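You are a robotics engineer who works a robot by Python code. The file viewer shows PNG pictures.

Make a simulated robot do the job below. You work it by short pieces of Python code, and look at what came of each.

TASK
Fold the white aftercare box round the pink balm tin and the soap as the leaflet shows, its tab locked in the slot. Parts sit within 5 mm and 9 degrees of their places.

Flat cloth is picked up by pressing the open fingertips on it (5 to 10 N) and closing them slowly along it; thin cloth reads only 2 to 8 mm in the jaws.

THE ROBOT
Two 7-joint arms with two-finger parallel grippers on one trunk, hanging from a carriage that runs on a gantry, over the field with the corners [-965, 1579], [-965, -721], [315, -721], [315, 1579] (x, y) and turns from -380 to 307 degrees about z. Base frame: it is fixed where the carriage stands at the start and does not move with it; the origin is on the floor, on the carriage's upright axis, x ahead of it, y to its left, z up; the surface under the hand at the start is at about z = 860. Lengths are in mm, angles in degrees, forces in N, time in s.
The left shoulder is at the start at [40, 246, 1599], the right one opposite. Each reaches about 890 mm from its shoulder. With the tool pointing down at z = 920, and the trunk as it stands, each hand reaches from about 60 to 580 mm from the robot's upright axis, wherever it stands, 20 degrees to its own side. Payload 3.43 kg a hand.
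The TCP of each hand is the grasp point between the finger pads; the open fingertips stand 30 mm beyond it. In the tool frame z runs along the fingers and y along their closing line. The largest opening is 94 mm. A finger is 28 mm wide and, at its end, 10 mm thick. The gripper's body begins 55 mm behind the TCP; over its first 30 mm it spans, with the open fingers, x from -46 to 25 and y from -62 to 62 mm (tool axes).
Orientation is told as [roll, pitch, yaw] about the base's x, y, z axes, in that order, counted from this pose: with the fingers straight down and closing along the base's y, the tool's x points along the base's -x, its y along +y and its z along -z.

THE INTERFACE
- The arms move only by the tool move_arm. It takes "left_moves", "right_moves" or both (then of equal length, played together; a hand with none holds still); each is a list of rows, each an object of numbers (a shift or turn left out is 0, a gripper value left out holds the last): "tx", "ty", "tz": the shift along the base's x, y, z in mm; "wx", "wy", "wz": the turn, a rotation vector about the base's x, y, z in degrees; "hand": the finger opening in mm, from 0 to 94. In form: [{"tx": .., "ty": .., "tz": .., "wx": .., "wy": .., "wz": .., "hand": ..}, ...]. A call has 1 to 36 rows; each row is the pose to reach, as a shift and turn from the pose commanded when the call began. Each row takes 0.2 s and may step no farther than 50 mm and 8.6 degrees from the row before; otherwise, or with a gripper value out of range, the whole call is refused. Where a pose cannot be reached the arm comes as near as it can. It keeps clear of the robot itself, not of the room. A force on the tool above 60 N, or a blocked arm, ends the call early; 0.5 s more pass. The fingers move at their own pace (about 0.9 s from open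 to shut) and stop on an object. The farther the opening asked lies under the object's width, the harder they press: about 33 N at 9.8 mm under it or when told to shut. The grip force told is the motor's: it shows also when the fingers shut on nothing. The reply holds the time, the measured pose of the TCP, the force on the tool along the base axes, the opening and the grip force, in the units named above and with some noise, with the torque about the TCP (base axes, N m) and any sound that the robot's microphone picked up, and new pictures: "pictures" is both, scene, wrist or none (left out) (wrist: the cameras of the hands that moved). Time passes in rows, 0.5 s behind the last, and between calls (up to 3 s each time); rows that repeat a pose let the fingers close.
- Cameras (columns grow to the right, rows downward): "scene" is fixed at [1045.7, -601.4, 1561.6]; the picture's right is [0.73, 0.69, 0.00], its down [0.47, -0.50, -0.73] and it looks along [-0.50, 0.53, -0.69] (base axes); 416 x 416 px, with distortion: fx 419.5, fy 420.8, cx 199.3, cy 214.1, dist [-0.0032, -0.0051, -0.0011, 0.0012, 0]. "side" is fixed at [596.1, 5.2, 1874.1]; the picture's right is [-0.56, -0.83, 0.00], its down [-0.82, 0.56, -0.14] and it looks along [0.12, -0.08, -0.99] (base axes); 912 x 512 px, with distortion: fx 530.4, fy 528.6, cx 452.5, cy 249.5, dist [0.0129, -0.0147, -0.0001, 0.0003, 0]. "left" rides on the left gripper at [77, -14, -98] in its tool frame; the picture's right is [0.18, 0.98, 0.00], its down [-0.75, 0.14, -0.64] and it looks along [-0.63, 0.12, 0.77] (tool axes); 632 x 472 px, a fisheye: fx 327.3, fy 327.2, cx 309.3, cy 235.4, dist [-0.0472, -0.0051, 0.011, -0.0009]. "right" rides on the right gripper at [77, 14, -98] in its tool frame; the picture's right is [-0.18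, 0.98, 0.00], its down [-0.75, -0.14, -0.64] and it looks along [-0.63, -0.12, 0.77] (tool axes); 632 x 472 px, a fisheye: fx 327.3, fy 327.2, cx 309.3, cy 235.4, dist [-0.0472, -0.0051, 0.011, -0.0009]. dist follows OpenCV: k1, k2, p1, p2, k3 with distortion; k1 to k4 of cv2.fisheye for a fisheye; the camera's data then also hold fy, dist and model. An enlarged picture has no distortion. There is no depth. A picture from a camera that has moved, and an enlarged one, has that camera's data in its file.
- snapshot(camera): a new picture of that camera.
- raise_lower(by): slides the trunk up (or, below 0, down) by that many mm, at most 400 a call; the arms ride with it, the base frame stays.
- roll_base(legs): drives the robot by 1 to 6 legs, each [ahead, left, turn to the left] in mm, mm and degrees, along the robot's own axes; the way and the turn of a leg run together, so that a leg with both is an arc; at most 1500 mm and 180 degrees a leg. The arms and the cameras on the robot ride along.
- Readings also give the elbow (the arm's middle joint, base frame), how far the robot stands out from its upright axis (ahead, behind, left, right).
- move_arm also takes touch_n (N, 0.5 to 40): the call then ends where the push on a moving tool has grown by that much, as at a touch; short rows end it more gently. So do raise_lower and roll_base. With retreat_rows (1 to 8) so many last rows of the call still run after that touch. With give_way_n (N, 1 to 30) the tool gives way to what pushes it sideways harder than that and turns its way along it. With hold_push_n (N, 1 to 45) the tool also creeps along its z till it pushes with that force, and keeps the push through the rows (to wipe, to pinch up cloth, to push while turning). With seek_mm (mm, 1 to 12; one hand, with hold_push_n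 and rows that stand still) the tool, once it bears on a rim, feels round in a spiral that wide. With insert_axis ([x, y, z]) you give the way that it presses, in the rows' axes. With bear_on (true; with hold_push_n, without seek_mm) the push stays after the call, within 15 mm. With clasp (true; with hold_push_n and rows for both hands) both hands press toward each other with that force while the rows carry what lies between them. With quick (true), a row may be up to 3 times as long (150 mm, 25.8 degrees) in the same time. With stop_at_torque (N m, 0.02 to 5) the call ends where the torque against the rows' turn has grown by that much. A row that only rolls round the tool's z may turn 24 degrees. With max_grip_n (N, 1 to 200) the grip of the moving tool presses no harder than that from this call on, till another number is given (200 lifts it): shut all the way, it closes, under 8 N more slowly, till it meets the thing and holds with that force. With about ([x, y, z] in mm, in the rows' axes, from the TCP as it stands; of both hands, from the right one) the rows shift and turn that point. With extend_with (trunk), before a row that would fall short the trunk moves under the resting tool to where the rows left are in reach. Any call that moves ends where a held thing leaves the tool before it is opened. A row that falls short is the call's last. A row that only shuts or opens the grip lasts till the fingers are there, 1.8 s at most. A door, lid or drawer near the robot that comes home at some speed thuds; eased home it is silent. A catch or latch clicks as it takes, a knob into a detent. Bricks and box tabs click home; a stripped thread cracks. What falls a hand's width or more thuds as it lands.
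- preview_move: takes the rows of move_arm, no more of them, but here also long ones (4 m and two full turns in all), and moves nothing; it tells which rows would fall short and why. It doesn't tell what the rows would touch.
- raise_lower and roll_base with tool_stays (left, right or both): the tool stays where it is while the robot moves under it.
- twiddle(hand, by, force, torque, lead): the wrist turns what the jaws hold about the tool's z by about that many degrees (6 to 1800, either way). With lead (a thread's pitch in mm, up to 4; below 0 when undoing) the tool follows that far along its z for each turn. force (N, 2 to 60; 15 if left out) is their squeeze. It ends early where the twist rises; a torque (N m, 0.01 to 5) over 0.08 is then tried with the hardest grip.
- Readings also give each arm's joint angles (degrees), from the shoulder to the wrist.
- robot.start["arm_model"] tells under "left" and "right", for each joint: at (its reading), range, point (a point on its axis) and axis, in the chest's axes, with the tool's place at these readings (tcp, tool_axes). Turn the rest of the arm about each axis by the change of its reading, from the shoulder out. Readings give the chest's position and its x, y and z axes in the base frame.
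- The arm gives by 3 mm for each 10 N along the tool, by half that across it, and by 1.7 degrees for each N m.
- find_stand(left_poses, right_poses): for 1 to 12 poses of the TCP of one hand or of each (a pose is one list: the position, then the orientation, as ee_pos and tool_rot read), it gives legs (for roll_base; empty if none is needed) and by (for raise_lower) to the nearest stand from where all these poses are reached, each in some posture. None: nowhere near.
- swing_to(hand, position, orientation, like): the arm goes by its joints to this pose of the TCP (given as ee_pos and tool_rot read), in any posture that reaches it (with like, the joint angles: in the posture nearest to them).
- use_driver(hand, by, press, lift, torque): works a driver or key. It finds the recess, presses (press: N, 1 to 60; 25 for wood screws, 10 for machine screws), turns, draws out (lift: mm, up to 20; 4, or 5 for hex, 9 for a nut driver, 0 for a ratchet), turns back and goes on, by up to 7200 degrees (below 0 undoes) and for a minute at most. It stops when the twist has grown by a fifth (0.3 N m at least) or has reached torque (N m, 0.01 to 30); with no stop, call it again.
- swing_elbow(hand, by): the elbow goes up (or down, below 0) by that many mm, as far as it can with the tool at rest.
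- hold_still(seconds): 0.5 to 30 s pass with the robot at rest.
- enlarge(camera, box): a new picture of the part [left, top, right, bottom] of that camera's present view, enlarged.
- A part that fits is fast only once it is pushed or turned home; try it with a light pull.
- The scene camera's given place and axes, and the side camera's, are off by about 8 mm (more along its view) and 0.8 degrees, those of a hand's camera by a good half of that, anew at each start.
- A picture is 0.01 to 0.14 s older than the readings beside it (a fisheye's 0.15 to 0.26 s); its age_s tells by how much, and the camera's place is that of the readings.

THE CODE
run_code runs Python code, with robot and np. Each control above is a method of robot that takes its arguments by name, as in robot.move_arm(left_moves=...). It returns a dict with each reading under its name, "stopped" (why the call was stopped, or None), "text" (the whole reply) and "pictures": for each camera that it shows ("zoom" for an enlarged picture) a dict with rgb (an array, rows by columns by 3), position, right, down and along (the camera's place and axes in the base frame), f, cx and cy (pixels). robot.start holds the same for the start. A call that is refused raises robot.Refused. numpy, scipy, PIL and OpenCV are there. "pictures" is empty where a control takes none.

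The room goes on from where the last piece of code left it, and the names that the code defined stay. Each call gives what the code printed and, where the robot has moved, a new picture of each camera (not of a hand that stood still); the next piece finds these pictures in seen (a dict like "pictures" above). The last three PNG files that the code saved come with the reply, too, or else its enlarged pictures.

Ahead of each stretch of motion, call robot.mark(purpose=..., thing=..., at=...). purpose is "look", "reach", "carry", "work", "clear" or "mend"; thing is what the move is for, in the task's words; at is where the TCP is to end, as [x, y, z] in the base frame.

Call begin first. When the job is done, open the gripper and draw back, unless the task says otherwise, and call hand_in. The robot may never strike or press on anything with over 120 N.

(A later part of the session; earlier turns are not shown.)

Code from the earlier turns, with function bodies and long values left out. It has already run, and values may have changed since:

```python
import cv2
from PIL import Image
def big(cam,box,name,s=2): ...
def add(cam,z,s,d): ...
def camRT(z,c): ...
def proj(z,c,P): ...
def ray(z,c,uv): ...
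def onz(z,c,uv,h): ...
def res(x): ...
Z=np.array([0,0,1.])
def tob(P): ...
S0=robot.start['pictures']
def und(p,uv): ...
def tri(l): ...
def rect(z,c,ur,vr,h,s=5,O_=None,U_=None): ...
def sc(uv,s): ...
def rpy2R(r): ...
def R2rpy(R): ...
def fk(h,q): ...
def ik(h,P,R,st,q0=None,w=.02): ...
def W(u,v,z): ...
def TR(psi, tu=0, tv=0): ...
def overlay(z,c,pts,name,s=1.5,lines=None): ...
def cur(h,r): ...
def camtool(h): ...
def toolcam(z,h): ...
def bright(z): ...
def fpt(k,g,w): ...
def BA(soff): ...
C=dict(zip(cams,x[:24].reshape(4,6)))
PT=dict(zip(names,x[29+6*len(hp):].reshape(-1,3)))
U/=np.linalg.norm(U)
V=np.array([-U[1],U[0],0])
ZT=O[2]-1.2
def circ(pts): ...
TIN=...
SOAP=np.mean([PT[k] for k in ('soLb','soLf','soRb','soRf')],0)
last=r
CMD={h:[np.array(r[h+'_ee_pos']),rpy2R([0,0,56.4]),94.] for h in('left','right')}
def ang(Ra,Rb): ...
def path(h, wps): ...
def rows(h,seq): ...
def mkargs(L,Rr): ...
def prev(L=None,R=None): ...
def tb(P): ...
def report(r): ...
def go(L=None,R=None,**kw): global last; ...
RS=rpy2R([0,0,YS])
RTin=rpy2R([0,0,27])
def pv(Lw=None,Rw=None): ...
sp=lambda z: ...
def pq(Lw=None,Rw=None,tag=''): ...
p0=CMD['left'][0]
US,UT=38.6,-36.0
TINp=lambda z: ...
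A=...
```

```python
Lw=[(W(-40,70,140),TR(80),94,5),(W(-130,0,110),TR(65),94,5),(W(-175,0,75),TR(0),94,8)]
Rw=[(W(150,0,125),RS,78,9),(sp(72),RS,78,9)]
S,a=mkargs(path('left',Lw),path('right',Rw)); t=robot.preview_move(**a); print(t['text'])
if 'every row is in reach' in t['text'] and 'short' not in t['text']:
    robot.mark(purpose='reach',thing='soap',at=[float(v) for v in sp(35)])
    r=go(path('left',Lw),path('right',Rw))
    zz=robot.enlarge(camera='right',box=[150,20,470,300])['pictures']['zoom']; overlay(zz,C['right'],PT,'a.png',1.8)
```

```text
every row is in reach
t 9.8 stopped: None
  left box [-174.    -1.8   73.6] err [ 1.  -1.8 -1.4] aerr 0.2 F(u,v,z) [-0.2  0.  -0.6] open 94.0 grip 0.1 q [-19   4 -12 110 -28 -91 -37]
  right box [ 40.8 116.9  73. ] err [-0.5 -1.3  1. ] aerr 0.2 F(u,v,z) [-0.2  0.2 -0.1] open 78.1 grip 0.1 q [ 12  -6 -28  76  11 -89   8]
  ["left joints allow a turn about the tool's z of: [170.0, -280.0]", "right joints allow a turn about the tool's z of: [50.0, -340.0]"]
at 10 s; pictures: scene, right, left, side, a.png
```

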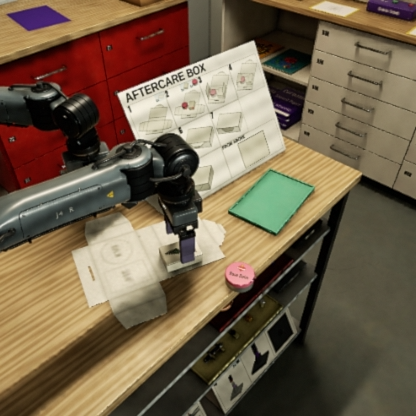

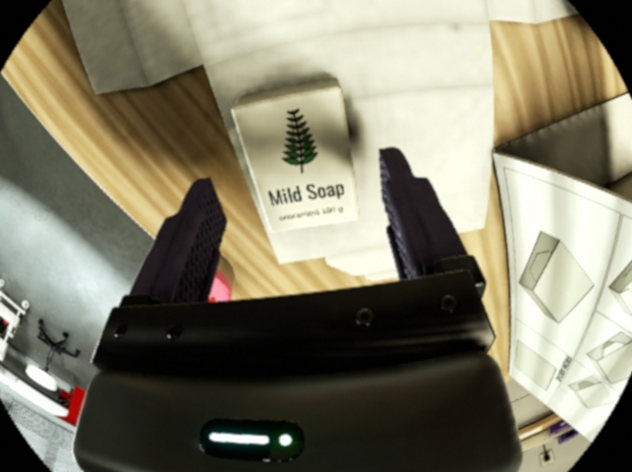

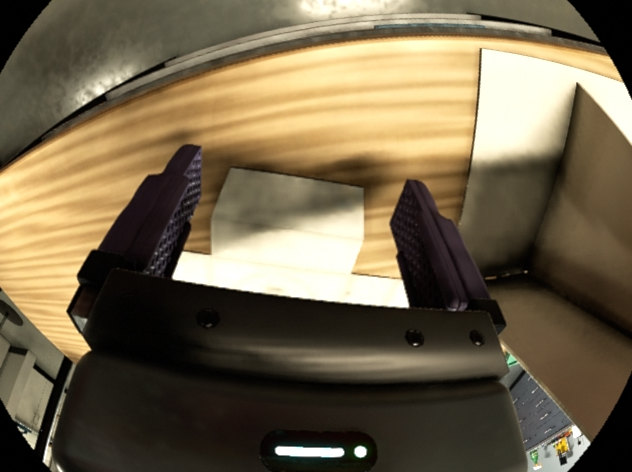

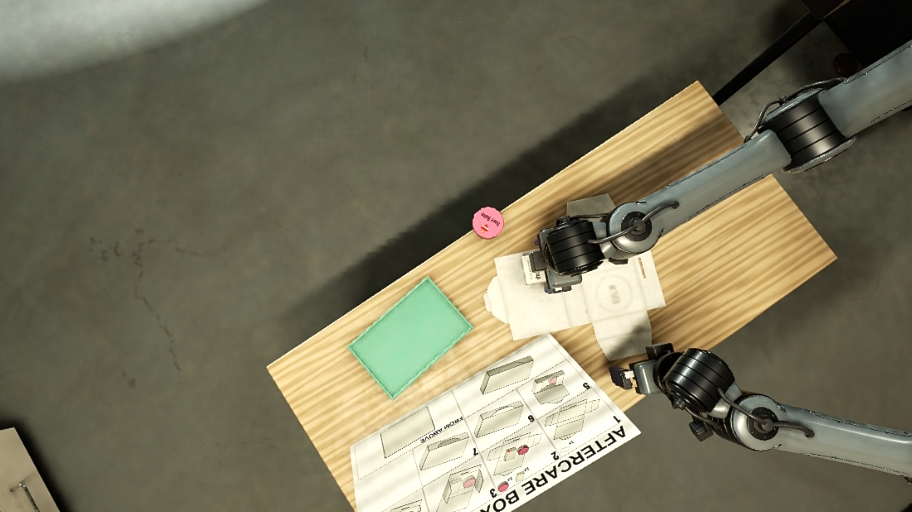

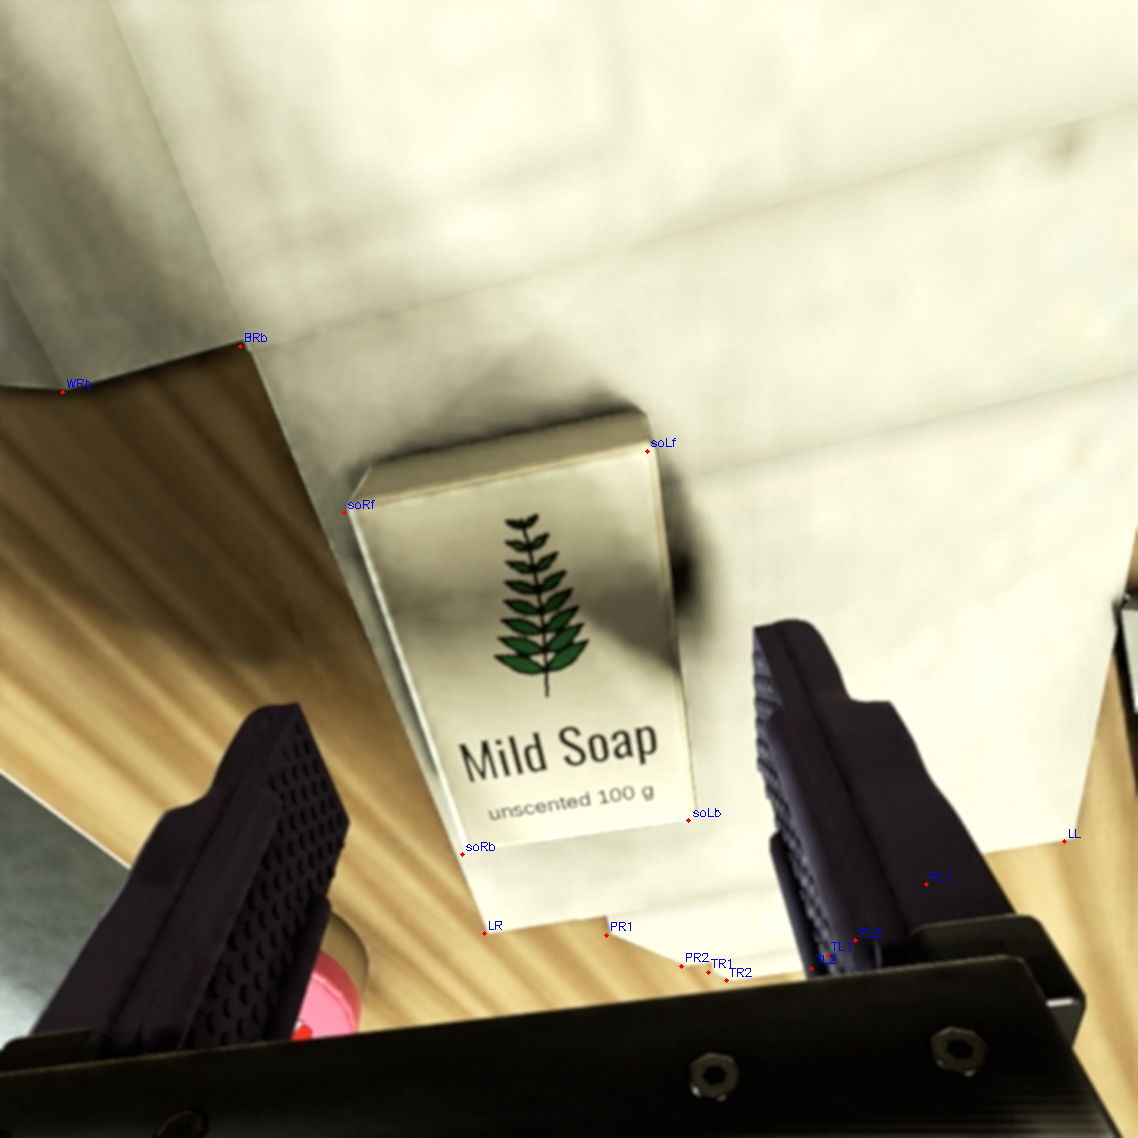

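```python
g=np.array(sp(36))-0.3*U+0.3*V
seq=path('right',[(g,RS,78,4)]); seq+=[(g,RS,40)]
r=go(R=seq,max_grip_n=15)
zz=robot.enlarge(camera='right',box=[150,20,470,300])['pictures']['zoom']; overlay(zz,C['right'],PT,'a.png',1.5)
```

```text
t 12.7 stopped: None
  left box [-174.2   -1.5   73.7] err [ 0.8 -1.5 -1.3] aerr 0.3 F(u,v,z) [-0.4  0.4 -0.1] open 94.0 grip 0.0 q [-19   4 -12 110 -28 -91 -37]
  right box [ 41.2 119.   37.3] err [0.2 0.5 1.3] aerr 0.2 F(u,v,z) [-0.2 -0.1  0.1] open 53.7 grip 12.8 q [ 12  -8 -26  69  10 -83   8]
  ["right joints allow a turn about the tool's z of: [20.0, -330.0]"]
at 13 s; pictures: scene, right, side, a.png
```

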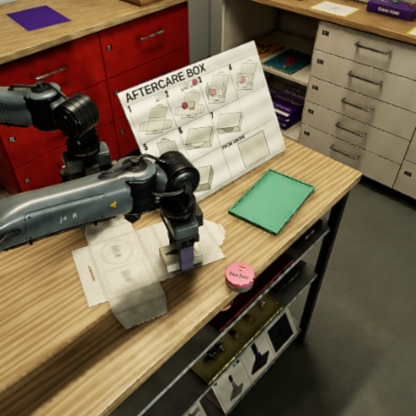

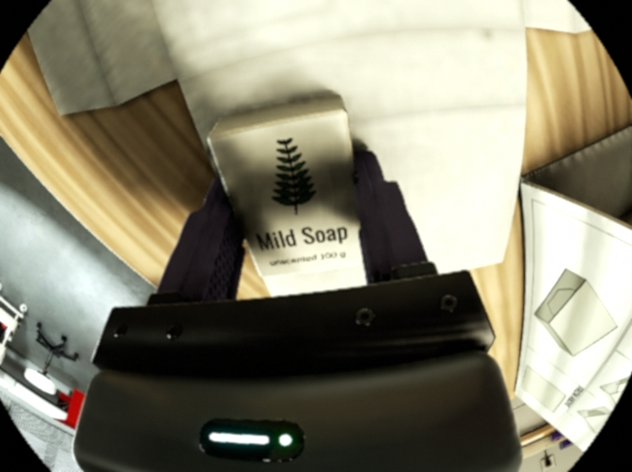

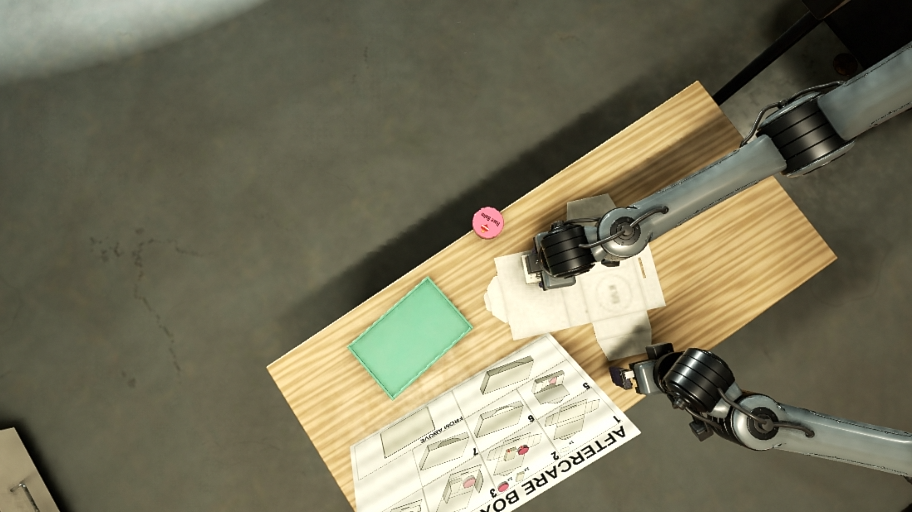

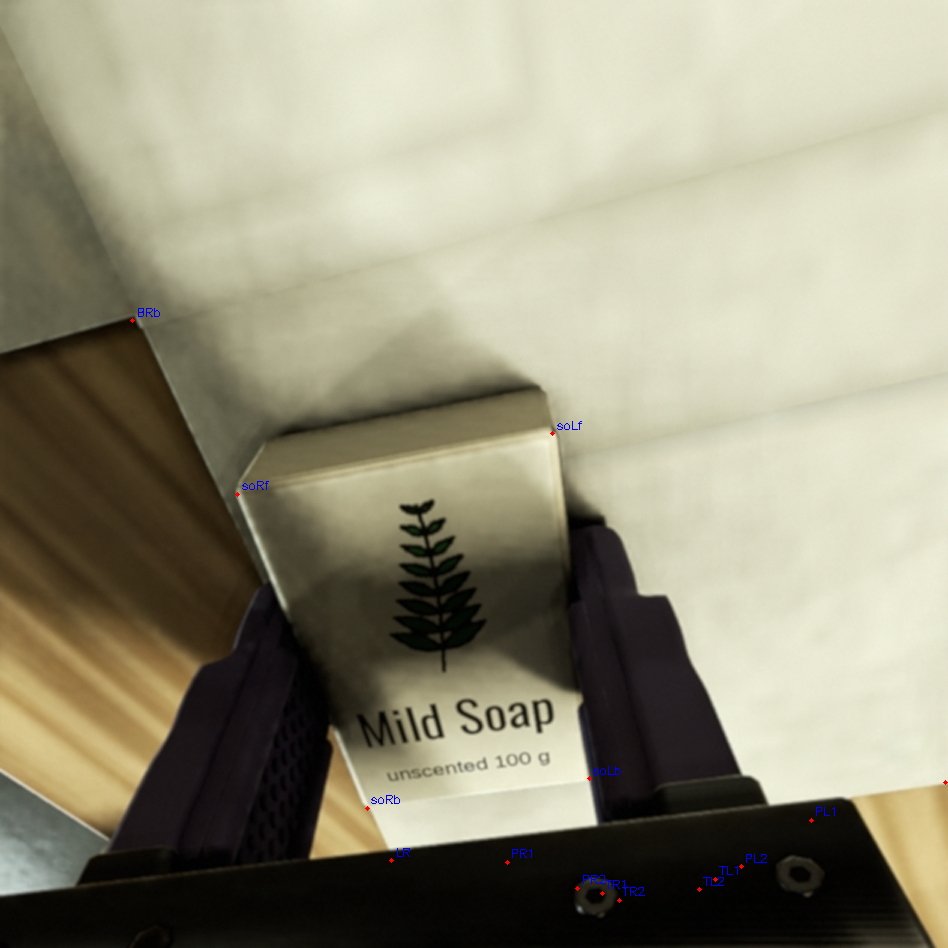

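```python
d=W(US,0,36)-W(*tob(SOAP)[:2],36); tgt=CMD['right'][0]+d
robot.mark(purpose='carry',thing='soap',at=[float(v) for v in tgt])
p=CMD['right'][0]
seq=path('right',[(p+14*Z+0.05*d,RS,40,2),(tgt+14*Z-0.05*d,TR(90),40,5),(tgt-0.3*Z,TR(90),40,3)])
S,a=mkargs(None,seq); t=robot.preview_move(**a); print(t['text'])
if 'short' not in t['text']:
    r=go(R=seq)
    zz=robot.enlarge(camera='right',box=[120,0,500,300])['pictures']['zoom']
    SP={f's{i}{j}':W(US+26.5*i,39.5*j,24.6) for i in(-1,1) for j in(-1,1)}
    overlay(zz,C['right'],{**{k:v for k,v in PT.items() if k[:2]!='so'},**SP},'a.png',1.6)
```

```text
every row is in reach
t 15.1 stopped: None
  left box [-174.2   -1.5   73.8] err [ 0.8 -1.5 -1.2] aerr 0.3 F(u,v,z) [ 0.2  0.5 -0.3] open 94.0 grip 0.0 q [-19   4 -12 110 -28 -91 -37]
  right box [38.8  1.7 35.8] err [0.5 1.4 0.1] aerr 0.1 F(u,v,z) [ 0.3 -1.2 -1.5] open 53.7 grip 12.0 q [ -5   2 -34  92  12 -86   9]
  ["right joints allow a turn about the tool's z of: [120.0, -340.0]"]
at 15 s; pictures: scene, right, side, a.png
```

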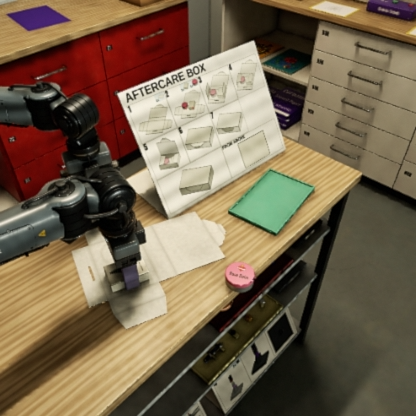

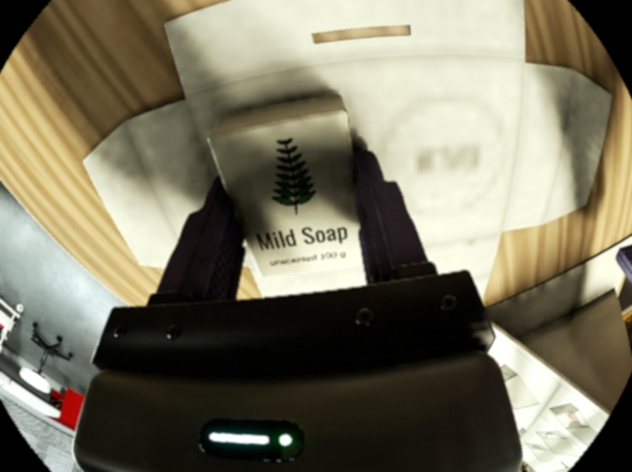

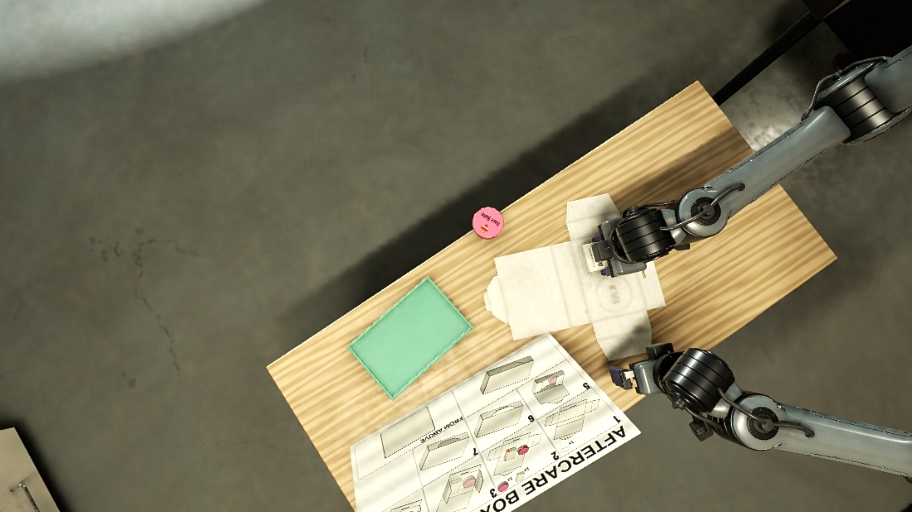

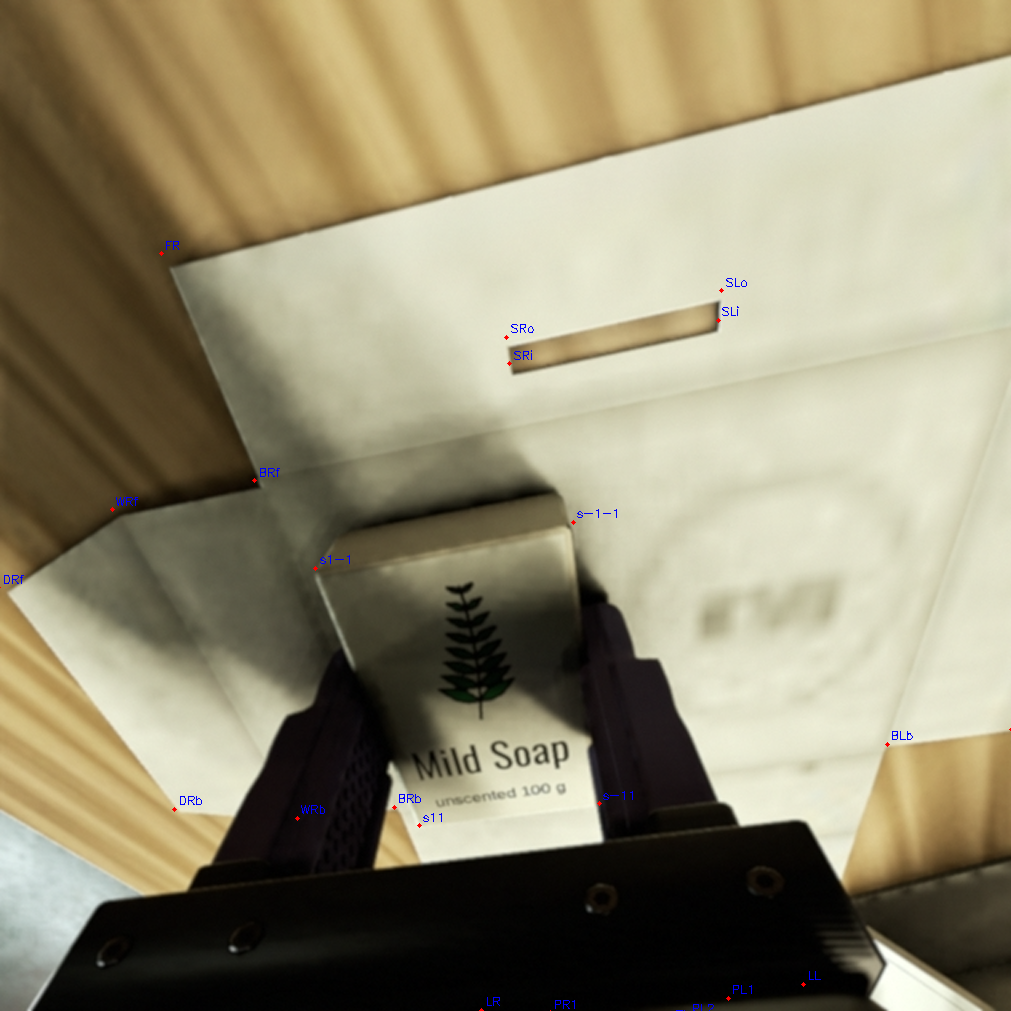

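```python
p=CMD['right'][0]
r=go(R=[(p-k*Z,TR(90),40) for k in (1,2,3,4)],touch_n=2)
p=CMD['right'][0]
Rw=[(p,None,72,2),(p+38*Z,TR(95),72,2),(W(110,110,90),TR(140),84,6),(TINp(72),TR(180),84,6)]
pq(Rw=Rw)
pq(Rw=Rw+[(TINp(36),TR(180),84,3),(TINp(72),TR(180),84,3),(W(UT,20,75),TR(180),84,10),(W(UT,0,36),TR(180),84,3),(W(UT,0,76),TR(180),84,3),(W(165,0,76),TR(180),84,6)])
```

```text
t 16.1 stopped: stopped in row 3 (right hand): the force on the tool changed by as much as was asked; the commanded pose now lies on the row's line, as far along as the tool got
  left box [-174.2   -1.5   73.7] err [ 0.8 -1.5 -1.3] aerr 0.3 F(u,v,z) [-0.1 -0.3 -1.1] open 94.0 grip 0.1 q [-19   4 -12 110 -28 -91 -37]
  right box [38.9  1.9 35.7] err [0. 0. 0.] aerr 0.1 F(u,v,z) [ 0.7 -0.8 -0.8] open 53.7 grip 12.8 q [ -5   2 -34  92  12 -86   9]
  ["right joints allow a turn about the tool's z of: [120.0, -340.0]", "stopped in row 3 (right hand): the force on the tool changed by as much as was asked; the commanded pose now lies on the row's line, as far along as the tool got"]
 | every row is in reach
Traceback (most recent call last):
  File "code23", line 6, in <module>
    pq(Rw=Rw+[(TINp(36),TR(180),84,3),(TINp(72),TR(180),84,3),(W(UT,20,75),TR(180),84,10),(W(UT,0,36),TR(180),84,3),(W(UT,0,76),TR(180),84,3),(W(165,0,76),TR(180),84,6)])
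    ~~^^^^^^^^^^^^^^^^^^^^^^^^^^^^^^^^^^^^^^^^^^^^^^^^^^^^^^^^^^^^^^^^^^^^^^^^^^^^^^^^^^^^^^^^^^^^^^^^^^^^^^^^^^^^^^^^^^^^^^^^^^^^^^^^^^^^^^^^^^^^^^^^^^^^^^^^^^^^^^^^^^^^
  File "code18", line 4, in pq
    t=robot.preview_move(**a)['text']; print(tag,'|',t.replace('; with extend_with the robot looks for a place from which the rows are in reach','').replace('\n',' // '))
      ~~~~~~~~~~~~~~~~~~^^^^^
Refused: the rows must be a list of 1 to 36 entries
at 16 s; pictures: scene, side
```

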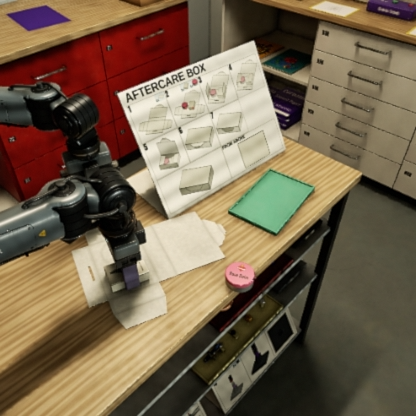

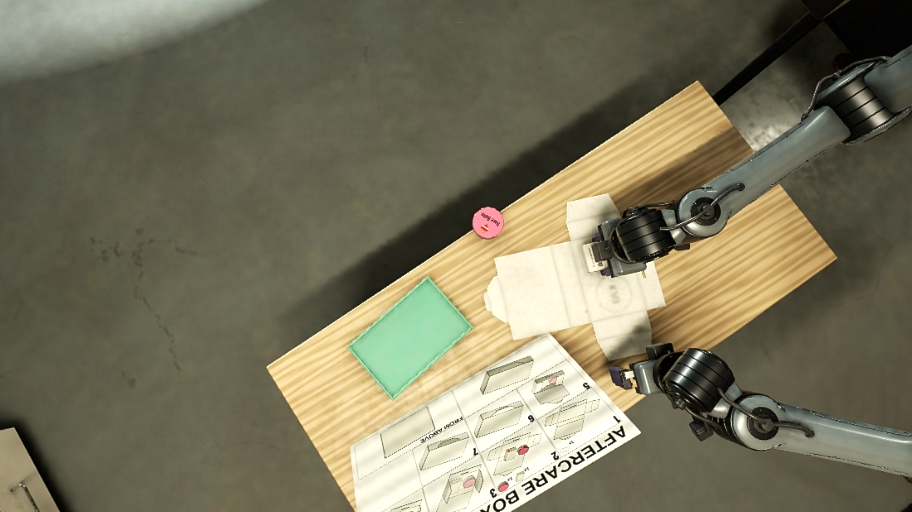

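```python
def sync(*hs):
    for h in hs or ('left','right'): CMD[h][0]=np.array(last[h+'_ee_pos'])
pq(Rw=[(p,None,72,2),(p+38*Z,TR(95),72,2),(W(110,110,90),TR(140),84,5),(TINp(72),TR(180),84,5),(TINp(36),TR(180),84,1),(TINp(72),TR(180),84,1),(W(UT,20,75),TR(180),84,9),(W(UT,0,36),TR(180),84,2),(W(UT,0,76),TR(180),84,1),(W(165,0,76),TR(180),84,6)])
robot.mark(purpose='clear',thing='soap',at=[float(v) for v in p+38*Z])
r=go(R=[(p,TR(90),72)])
robot.mark(purpose='reach',thing='pink balm tin',at=[float(v) for v in TINp(36)])
r=go(R=path('right',[(p+36*Z,TR(92),72,3),(W(110,100,90),TR(134),84,6),(TINp(72),TR(180),84,6)]))
zz=robot.enlarge(camera='right',box=[150,20,470,300])['pictures']['zoom']
TP={f't{k}':np.array([TIN[0]+29.7*np.cos(k*np.pi/4),TIN[1]+29.7*np.sin(k*np.pi/4),ZT+23]) for k in range(8)}
overlay(zz,C['right'],{**{k:v for k,v in PT.items() if k[:2]!='so'},**TP},'a.png',1.6)
```

```text
| every row is in reach
t 16.9 stopped: None
  left box [-174.2   -1.5   73.7] err [ 0.8 -1.5 -1.3] aerr 0.3 F(u,v,z) [-1.1 -1.2  0. ] open 94.0 grip 0.0 q [-19   4 -12 110 -28 -91 -37]
  right box [39.   1.9 35.6] err [ 0.1  0.  -0.1] aerr 0.2 F(u,v,z) [ 0.  -0.9  0. ] open 71.7 grip 0.0 q [ -5   2 -34  92  12 -86   9]
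  ["right joints allow a turn about the tool's z of: [120.0, -340.0]"]
t 20.4 stopped: None
  left box [-174.3   -1.8   73.7] err [ 0.7 -1.8 -1.3] aerr 0.3 F(u,v,z) [-0.5  0.  -0.4] open 94.0 grip 0.0 q [-19   4 -12 110 -28 -91 -37]
  right box [148.1 200.8  72.7] err [ 0.5 -1.9  0.7] aerr 0.4 F(u,v,z) [-0.2 -0.7 -0.3] open 83.5 grip 0.0 q [ 30  -2 -12  53 -30 -82 -60]
  ["right joints allow a turn about the tool's z of: [170.0, -230.0]"]
at 20 s; pictures: scene, right, side, a.png
```

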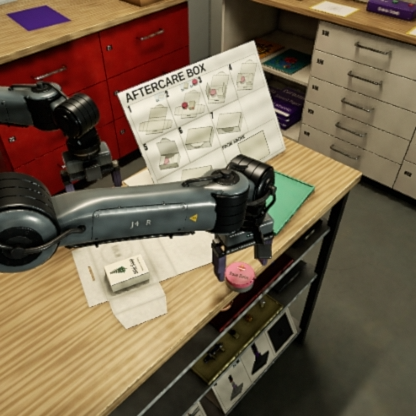

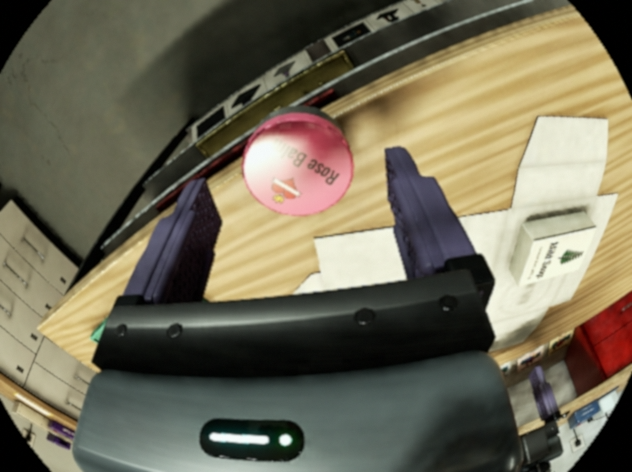

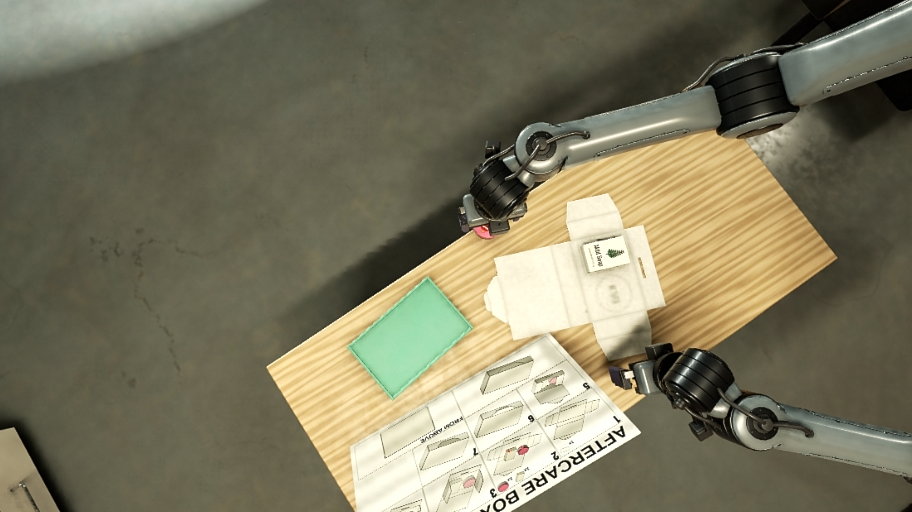

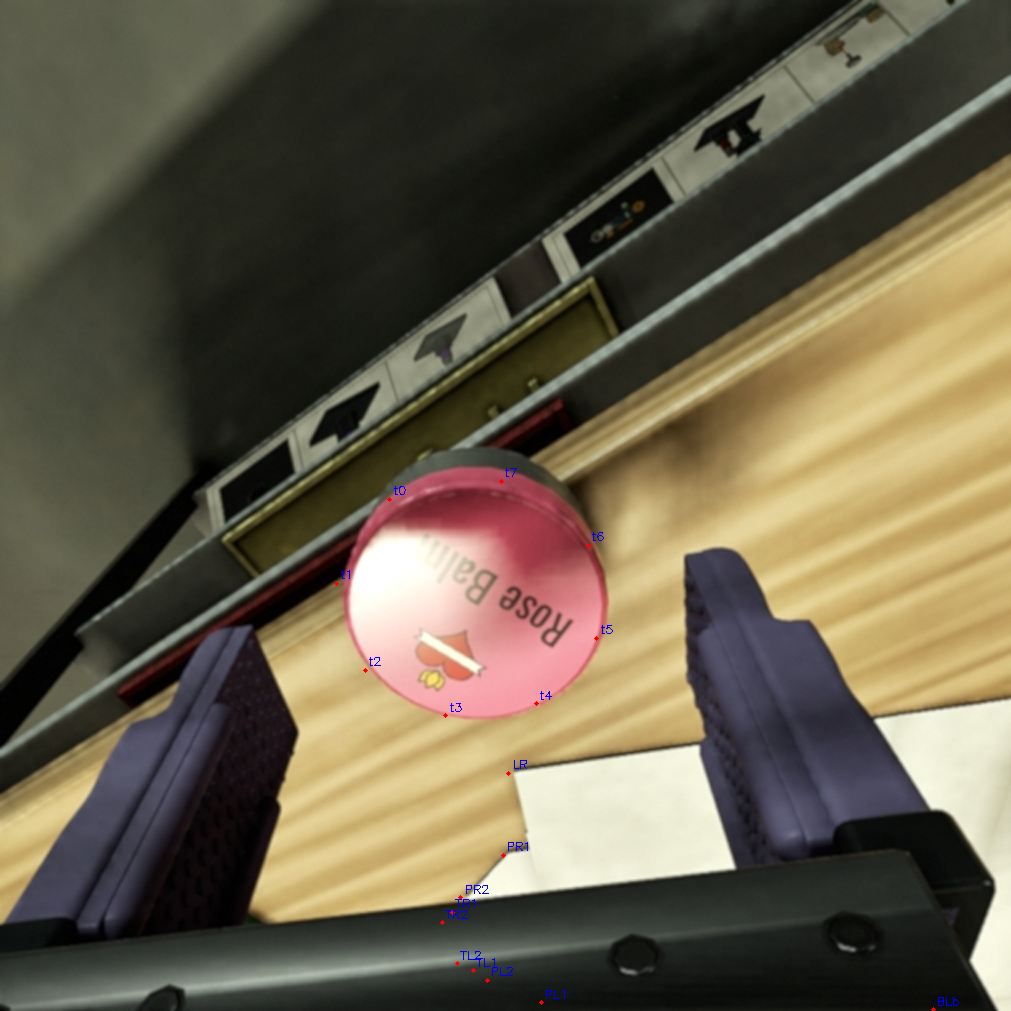

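```python
def grid(im,ur,vr,s,step=10):
    im=im.copy()
    for u in range(int(np.ceil(ur[0]/step))*step,int(ur[1]),step):
        x=int((u-ur[0])*s); cv2.line(im,(x,0),(x,12),(255,0,0),1); cv2.putText(im,str(u),(x-10,24),0,.35,(255,0,0))
    for v in range(int(np.ceil(vr[0]/step))*step,int(vr[1]),step):
        y=int((vr[1]-v)*s); cv2.line(im,(0,y),(12,y),(255,0,0),1); cv2.putText(im,str(v),(14,y+4),0,.35,(255,0,0))
    return im
def zoom_at(cam,P,half):
    z=dict(seen[cam]) if cam in('left','right') else S0[cam]
    q=proj(z,C[cam],P)[0]; Hh,Ww=z['rgb'].shape[:2]
    return robot.enlarge(camera=cam,box=[int(max(0,q[0]-half)),int(max(0,q[1]-half)),int(min(Ww,q[0]+half)),int(min(Hh,q[1]+half))])['pictures']['zoom']
zb=zoom_at('side',W(0,0,10),52)
im=rect(zb,C['side'],(-100,100),(-70,70),23.4,5); im=grid(im,(-100,100),(-70,70),5)
cv2.rectangle(im,(int((US-27+100)*5),int((70-40)*5)),(int((US+27+100)*5),int((70+40)*5)),(255,0,0),1); Image.fromarray(im).save('a.png')
zl=zoom_at('side',W(0,150,0),58)
im=rect(zl,C['side'],(-100,100),(45,250),0,5); g=cv2.cvtColor(im,cv2.COLOR_RGB2GRAY).astype(float)
prof=g[:,450:550].mean(1); vv=250-np.arange(len(prof))/5; dp=np.gradient(cv2.GaussianBlur(prof.reshape(-1,1),(0,0),2).ravel())
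from scipy.signal import find_peaks
print([(round(vv[i],1),round(dp[i],2)) for i in find_peaks(abs(dp),height=.35)[0]])
Image.fromarray(grid(im,(-100,100),(45,250),5)).save('b.png')
sync('right')
g=np.array(TINp(36))-1.2*V
r=go(R=path('right',[(g,None,84,4)])+[(g,TR(180),45)],max_grip_n=15)
```

```text
[(np.float64(243.0), np.float64(-2.94)), (np.float64(241.8), np.float64(19.46)), (np.float64(238.4), np.float64(-0.49)), (np.float64(236.4), np.float64(-0.58)), (np.float64(233.2), np.float64(-0.92)), (np.float64(232.0), np.float64(3.05)), (np.float64(210.4), np.float64(-0.56)), (np.float64(207.6), np.float64(-0.75)), (np.float64(206.0), np.float64(-1.03)), (np.float64(202.8), np.float64(0.58)), (np.float64(201.8), np.float64(0.57)), (np.float64(96.8), np.float64(-0.97)), (np.float64(95.0), np.float64(-1.1)), (np.float64(93.2), np.float64(1.07)), (np.float64(91.0), np.float64(0.63)), (np.float64(57.6), np.float64(-0.78)), (np.float64(56.2), np.float64(-0.87)), (np.float64(54.8), np.float64(1.33)), (np.float64(52.0), np.float64(0.53))]
t 23.6 stopped: None
  left box [-174.2   -1.5   73.7] err [ 0.8 -1.5 -1.3] aerr 0.3 F(u,v,z) [-0.1 -0.9 -0.5] open 94.0 grip 0.0 q [-19   4 -12 110 -28 -91 -37]
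  right box [146.4 201.6  36.9] err [-1.2  0.2  0.9] aerr 0.4 F(u,v,z) [-0.1 -0.2  0.3] open 58.5 grip 16.0 q [ 32  -2 -16  44 -26 -74 -62]
  ["right joints allow a turn about the tool's z of: [160.0, -220.0]"]
at 24 s; pictures: scene, right, side, a.png, b.png
```

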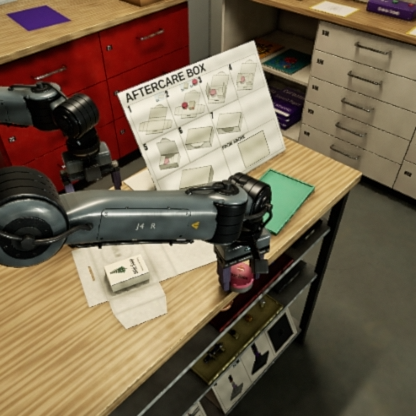

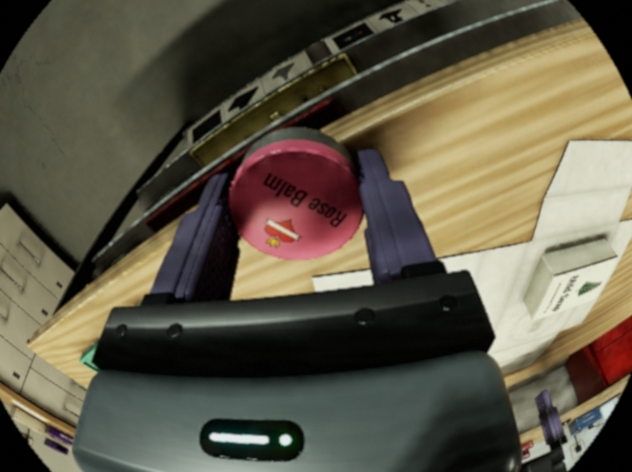

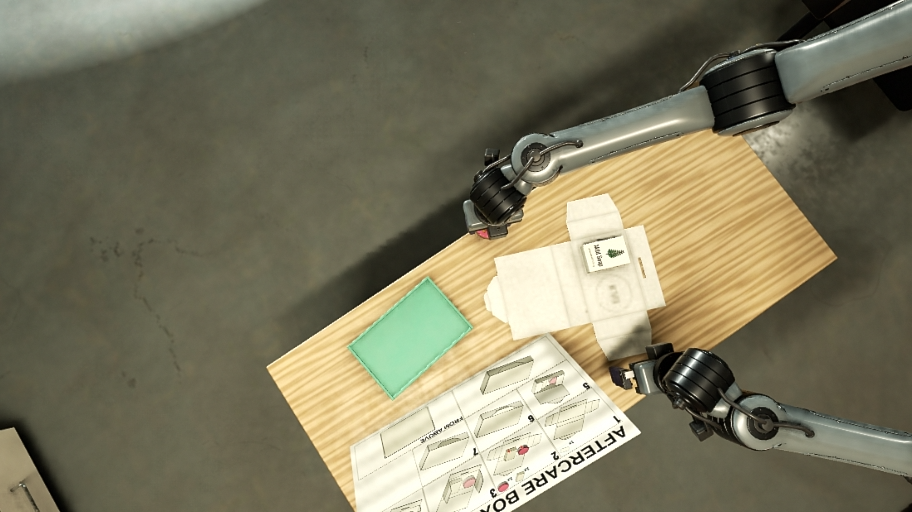

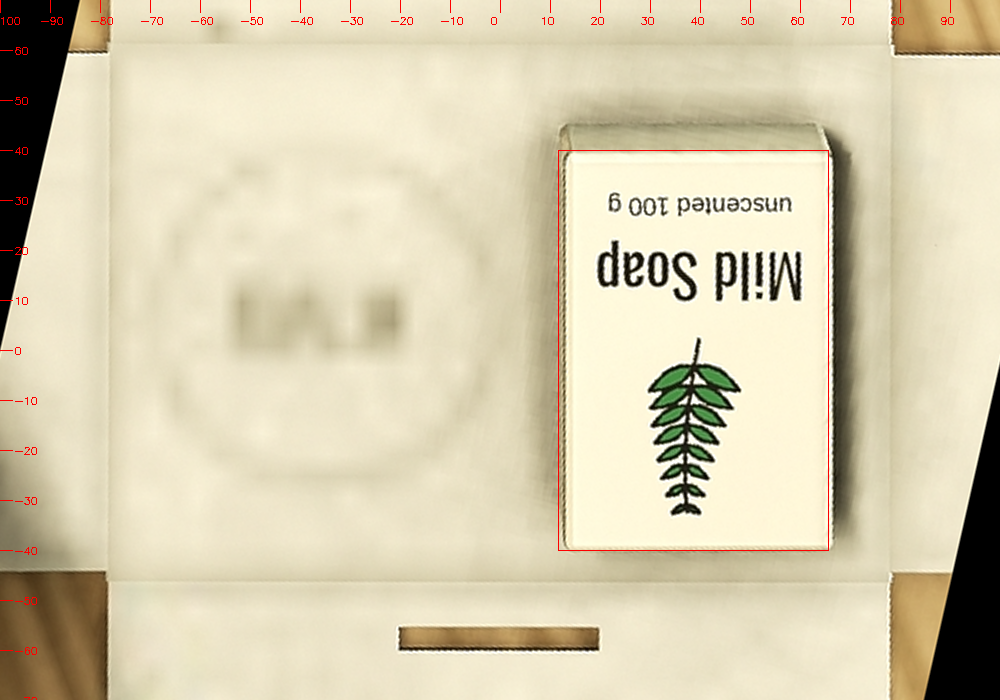

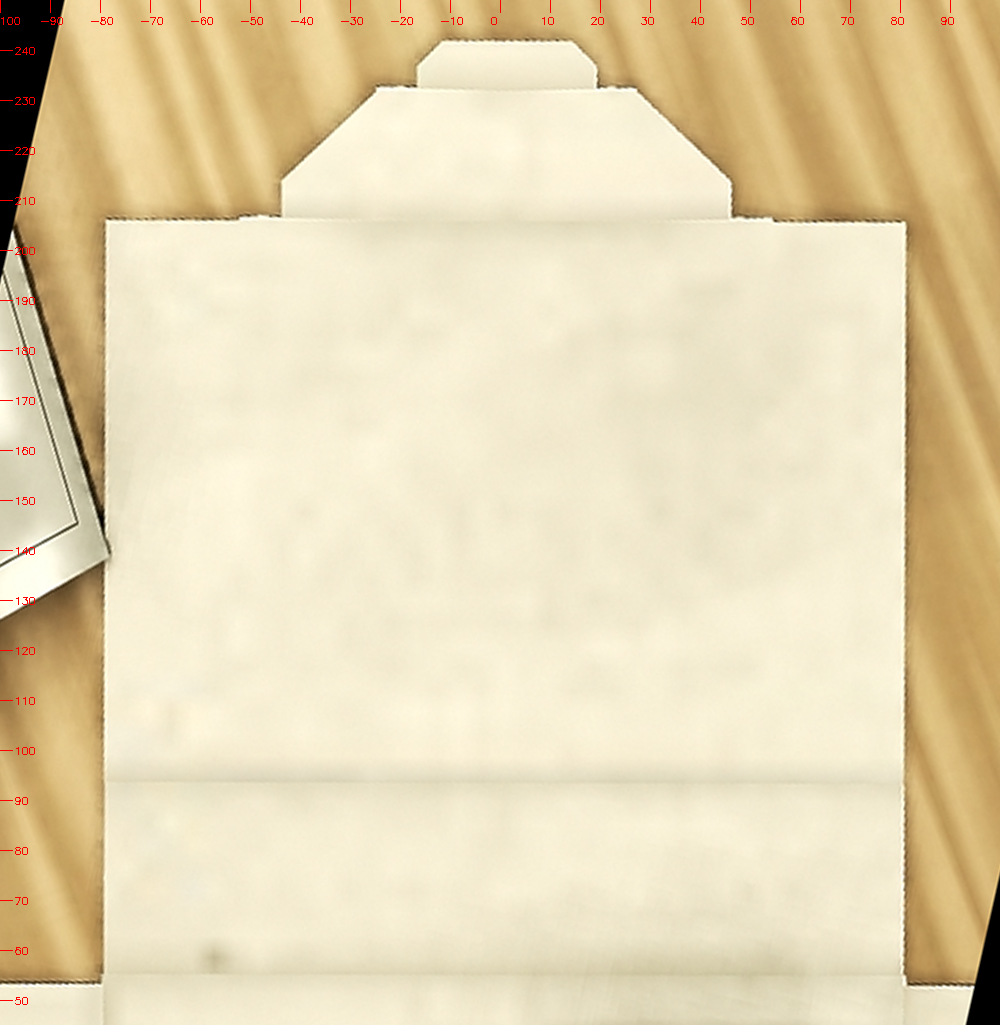

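```python
sync('right'); p=CMD['right'][0]
tg=W(UT-1.2,0.3,39.5)
robot.mark(purpose='carry',thing='pink balm tin',at=[float(v) for v in tg])
Rw=[(p+22*Z-4*U,None,45,2),(W(30,110,72),None,45,4),(W(UT-1.2,12,60),None,45,4),(tg,None,45,3)]
pq(Rw=Rw)
r=go(R=path('right',Rw))
zz=robot.enlarge(camera='right',box=[100,0,520,300])['pictures']['zoom']
TP={f't{k}':W(UT+29.7*np.cos(k*np.pi/4),29.7*np.sin(k*np.pi/4),25.6) for k in range(8)}
BP={k:v for k,v in PT.items() if k[:2]!='so'}
overlay(zz,C['right'],{**BP,**TP},'a.png',1.8)
```

```text
| every row is in reach
t 26.7 stopped: None
  left box [-174.2   -1.6   73.7] err [ 0.8 -1.6 -1.3] aerr 0.3 F(u,v,z) [ 0.3 -0.4 -0.3] open 94.0 grip 0.0 q [-19   4 -12 110 -28 -91 -37]
  right box [-37.4   0.2  39.1] err [-0.2 -0.1 -0.4] aerr 0.4 F(u,v,z) [-0.6  0.1 -0.7] open 58.8 grip 16.1 q [  2   0 -39  85 -26 -86 -37]
  ["right joints allow a turn about the tool's z of: [170.0, -260.0]"]
at 27 s; pictures: scene, right, side, a.png
```

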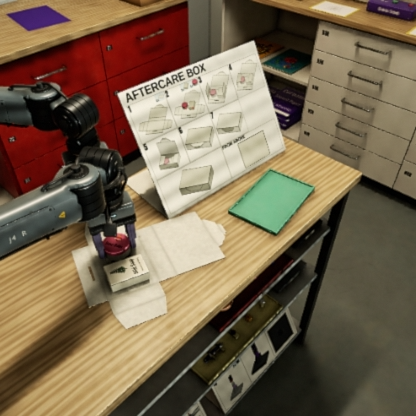

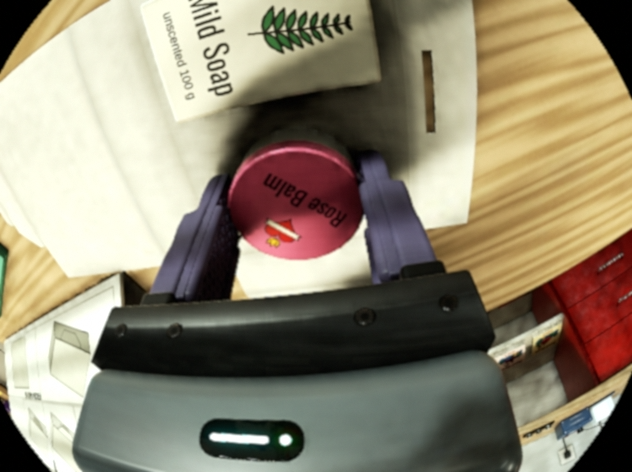

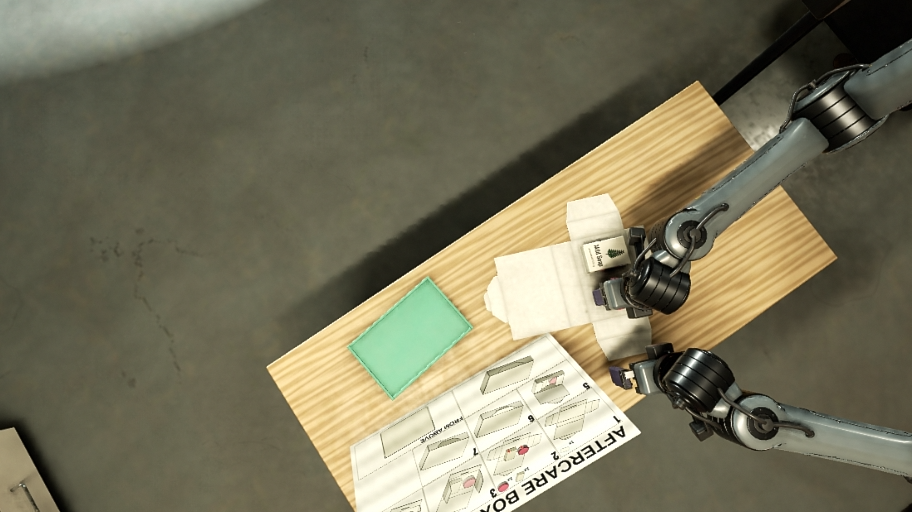

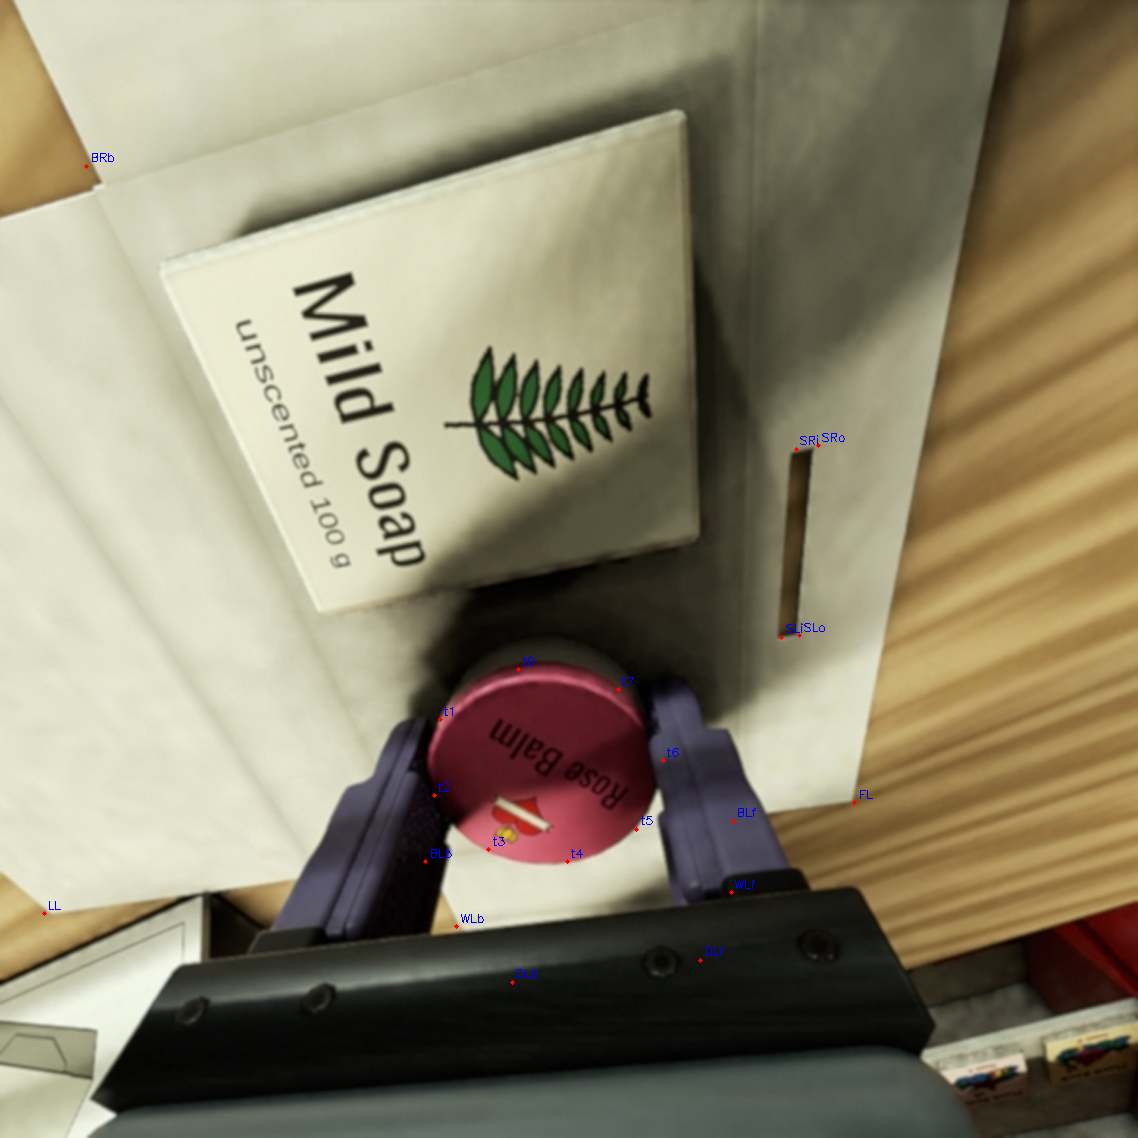

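```python
p=CMD['right'][0]-0.6*V
r=go(R=[(p-k*Z,TR(180),45) for k in (1,2,3,4)],touch_n=2)
p=CMD['right'][0]
robot.mark(purpose='clear',thing='pink balm tin',at=[float(v) for v in p+30*Z])
r=go(R=[(p,TR(180),76)])
sync('left')
UE=155.9
Rw=[(p+30*Z+2*U,None,76,3),(W(110,0,68),None,42,5),(W(UE+14+4,0,38),TR(180,1),42,4)]
Lw=[(None,None,94,3),(None,None,42,4),(W(-UE-14-4,0,38),TR(0,-1),42,5)]
pq(Lw,Rw)
robot.mark(purpose='reach',thing='side flaps of the aftercare box',at=[float(v) for v in W(UE+18,0,38)])
r=go(path('left',Lw),path('right',Rw))
for h,n in(('left','a.png'),('right','b.png')):
    zz=robot.enlarge(camera=h,box=[200,90,420,290])['pictures']['zoom']
    pp,RR=cur(h,r); F={k:pp+RR@fpt(k,r[h+'_opening']/2+.7,14) for k in('mn','mf','pn','pf')}
    overlay(zz,C[h],{**BP,**F},n,1.6)
zb=zoom_at('side',W(0,0,10),52)
im=rect(zb,C['side'],(-100,100),(-70,70),23.4,5); im=grid(im,(-100,100),(-70,70),5)
cv2.rectangle(im,(int((US-27+100)*5),int((70-40)*5)),(int((US+27+100)*5),int((70+40)*5)),(255,0,0),1); cv2.circle(im,(int((UT+100)*5),350),149,(0,0,255),1); Image.fromarray(im).save('c.png')
```

```text
t 27.7 stopped: stopped in row 3 (right hand): the force on the tool changed by as much as was asked; the commanded pose now lies on the row's line, as far along as the tool got
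  left box [-174.2   -1.5   73.7] err [ 0.8 -1.5 -1.3] aerr 0.3 F(u,v,z) [0.5 0.3 0.5] open 94.0 grip 0.1 q [-19   4 -12 110 -28 -91 -37]
  right box [-36.4   1.4  38.6] err [0. 0. 0.] aerr 0.3 F(u,v,z) [ 0.1 -0.2  0.4] open 58.8 grip 16.0 q [  2   0 -39  85 -26 -86 -37]
  ["right joints allow a turn about the tool's z of: [170.0, -260.0]", "stopped in row 3 (right hand): the force on the tool changed by as much as was asked; the commanded pose now lies on the row's line, as far along as the tool got"]
t 28.2 stopped: None
  left box [-174.2   -1.5   73.7] err [ 0.8 -1.5 -1.3] aerr 0.3 F(u,v,z) [ 0.1  0.3 -0.1] open 94.0 grip 0.1 q [-19   4 -12 110 -28 -91 -37]
  right box [-36.4   1.4  38.6] err [ 0.  -0.1  0. ] aerr 0.3 F(u,v,z) [ 0.5 -1.  -0.7] open 76.7 grip 0.0 q [  2   0 -39  85 -26 -86 -37]
  ["right joints allow a turn about the tool's z of: [170.0, -260.0]"]
 | every row is in reach
t 31.1 stopped: None
  left box [-174.6   -0.9   37.3] err [-0.7 -0.9 -0.7] aerr 0.2 F(u,v,z) [ 0.2 -0.6  0.4] open 41.7 grip 0.0 q [-16   8 -17 103 -26 -86 -33]
  right box [174.    0.3  36.1] err [ 0.1  0.3 -1.9] aerr 0.2 F(u,v,z) [0.4 0.5 0.5] open 44.6 grip 0.1 q [ -6   4  -5  93 -38 -86 -59]
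  ["left joints allow a turn about the tool's z of: [230.0, -240.0]", "right joints allow a turn about the tool's z of: [240.0, -200.0]"]
at 31 s; pictures: scene, right, left, side, a.png, b.png, c.png
```

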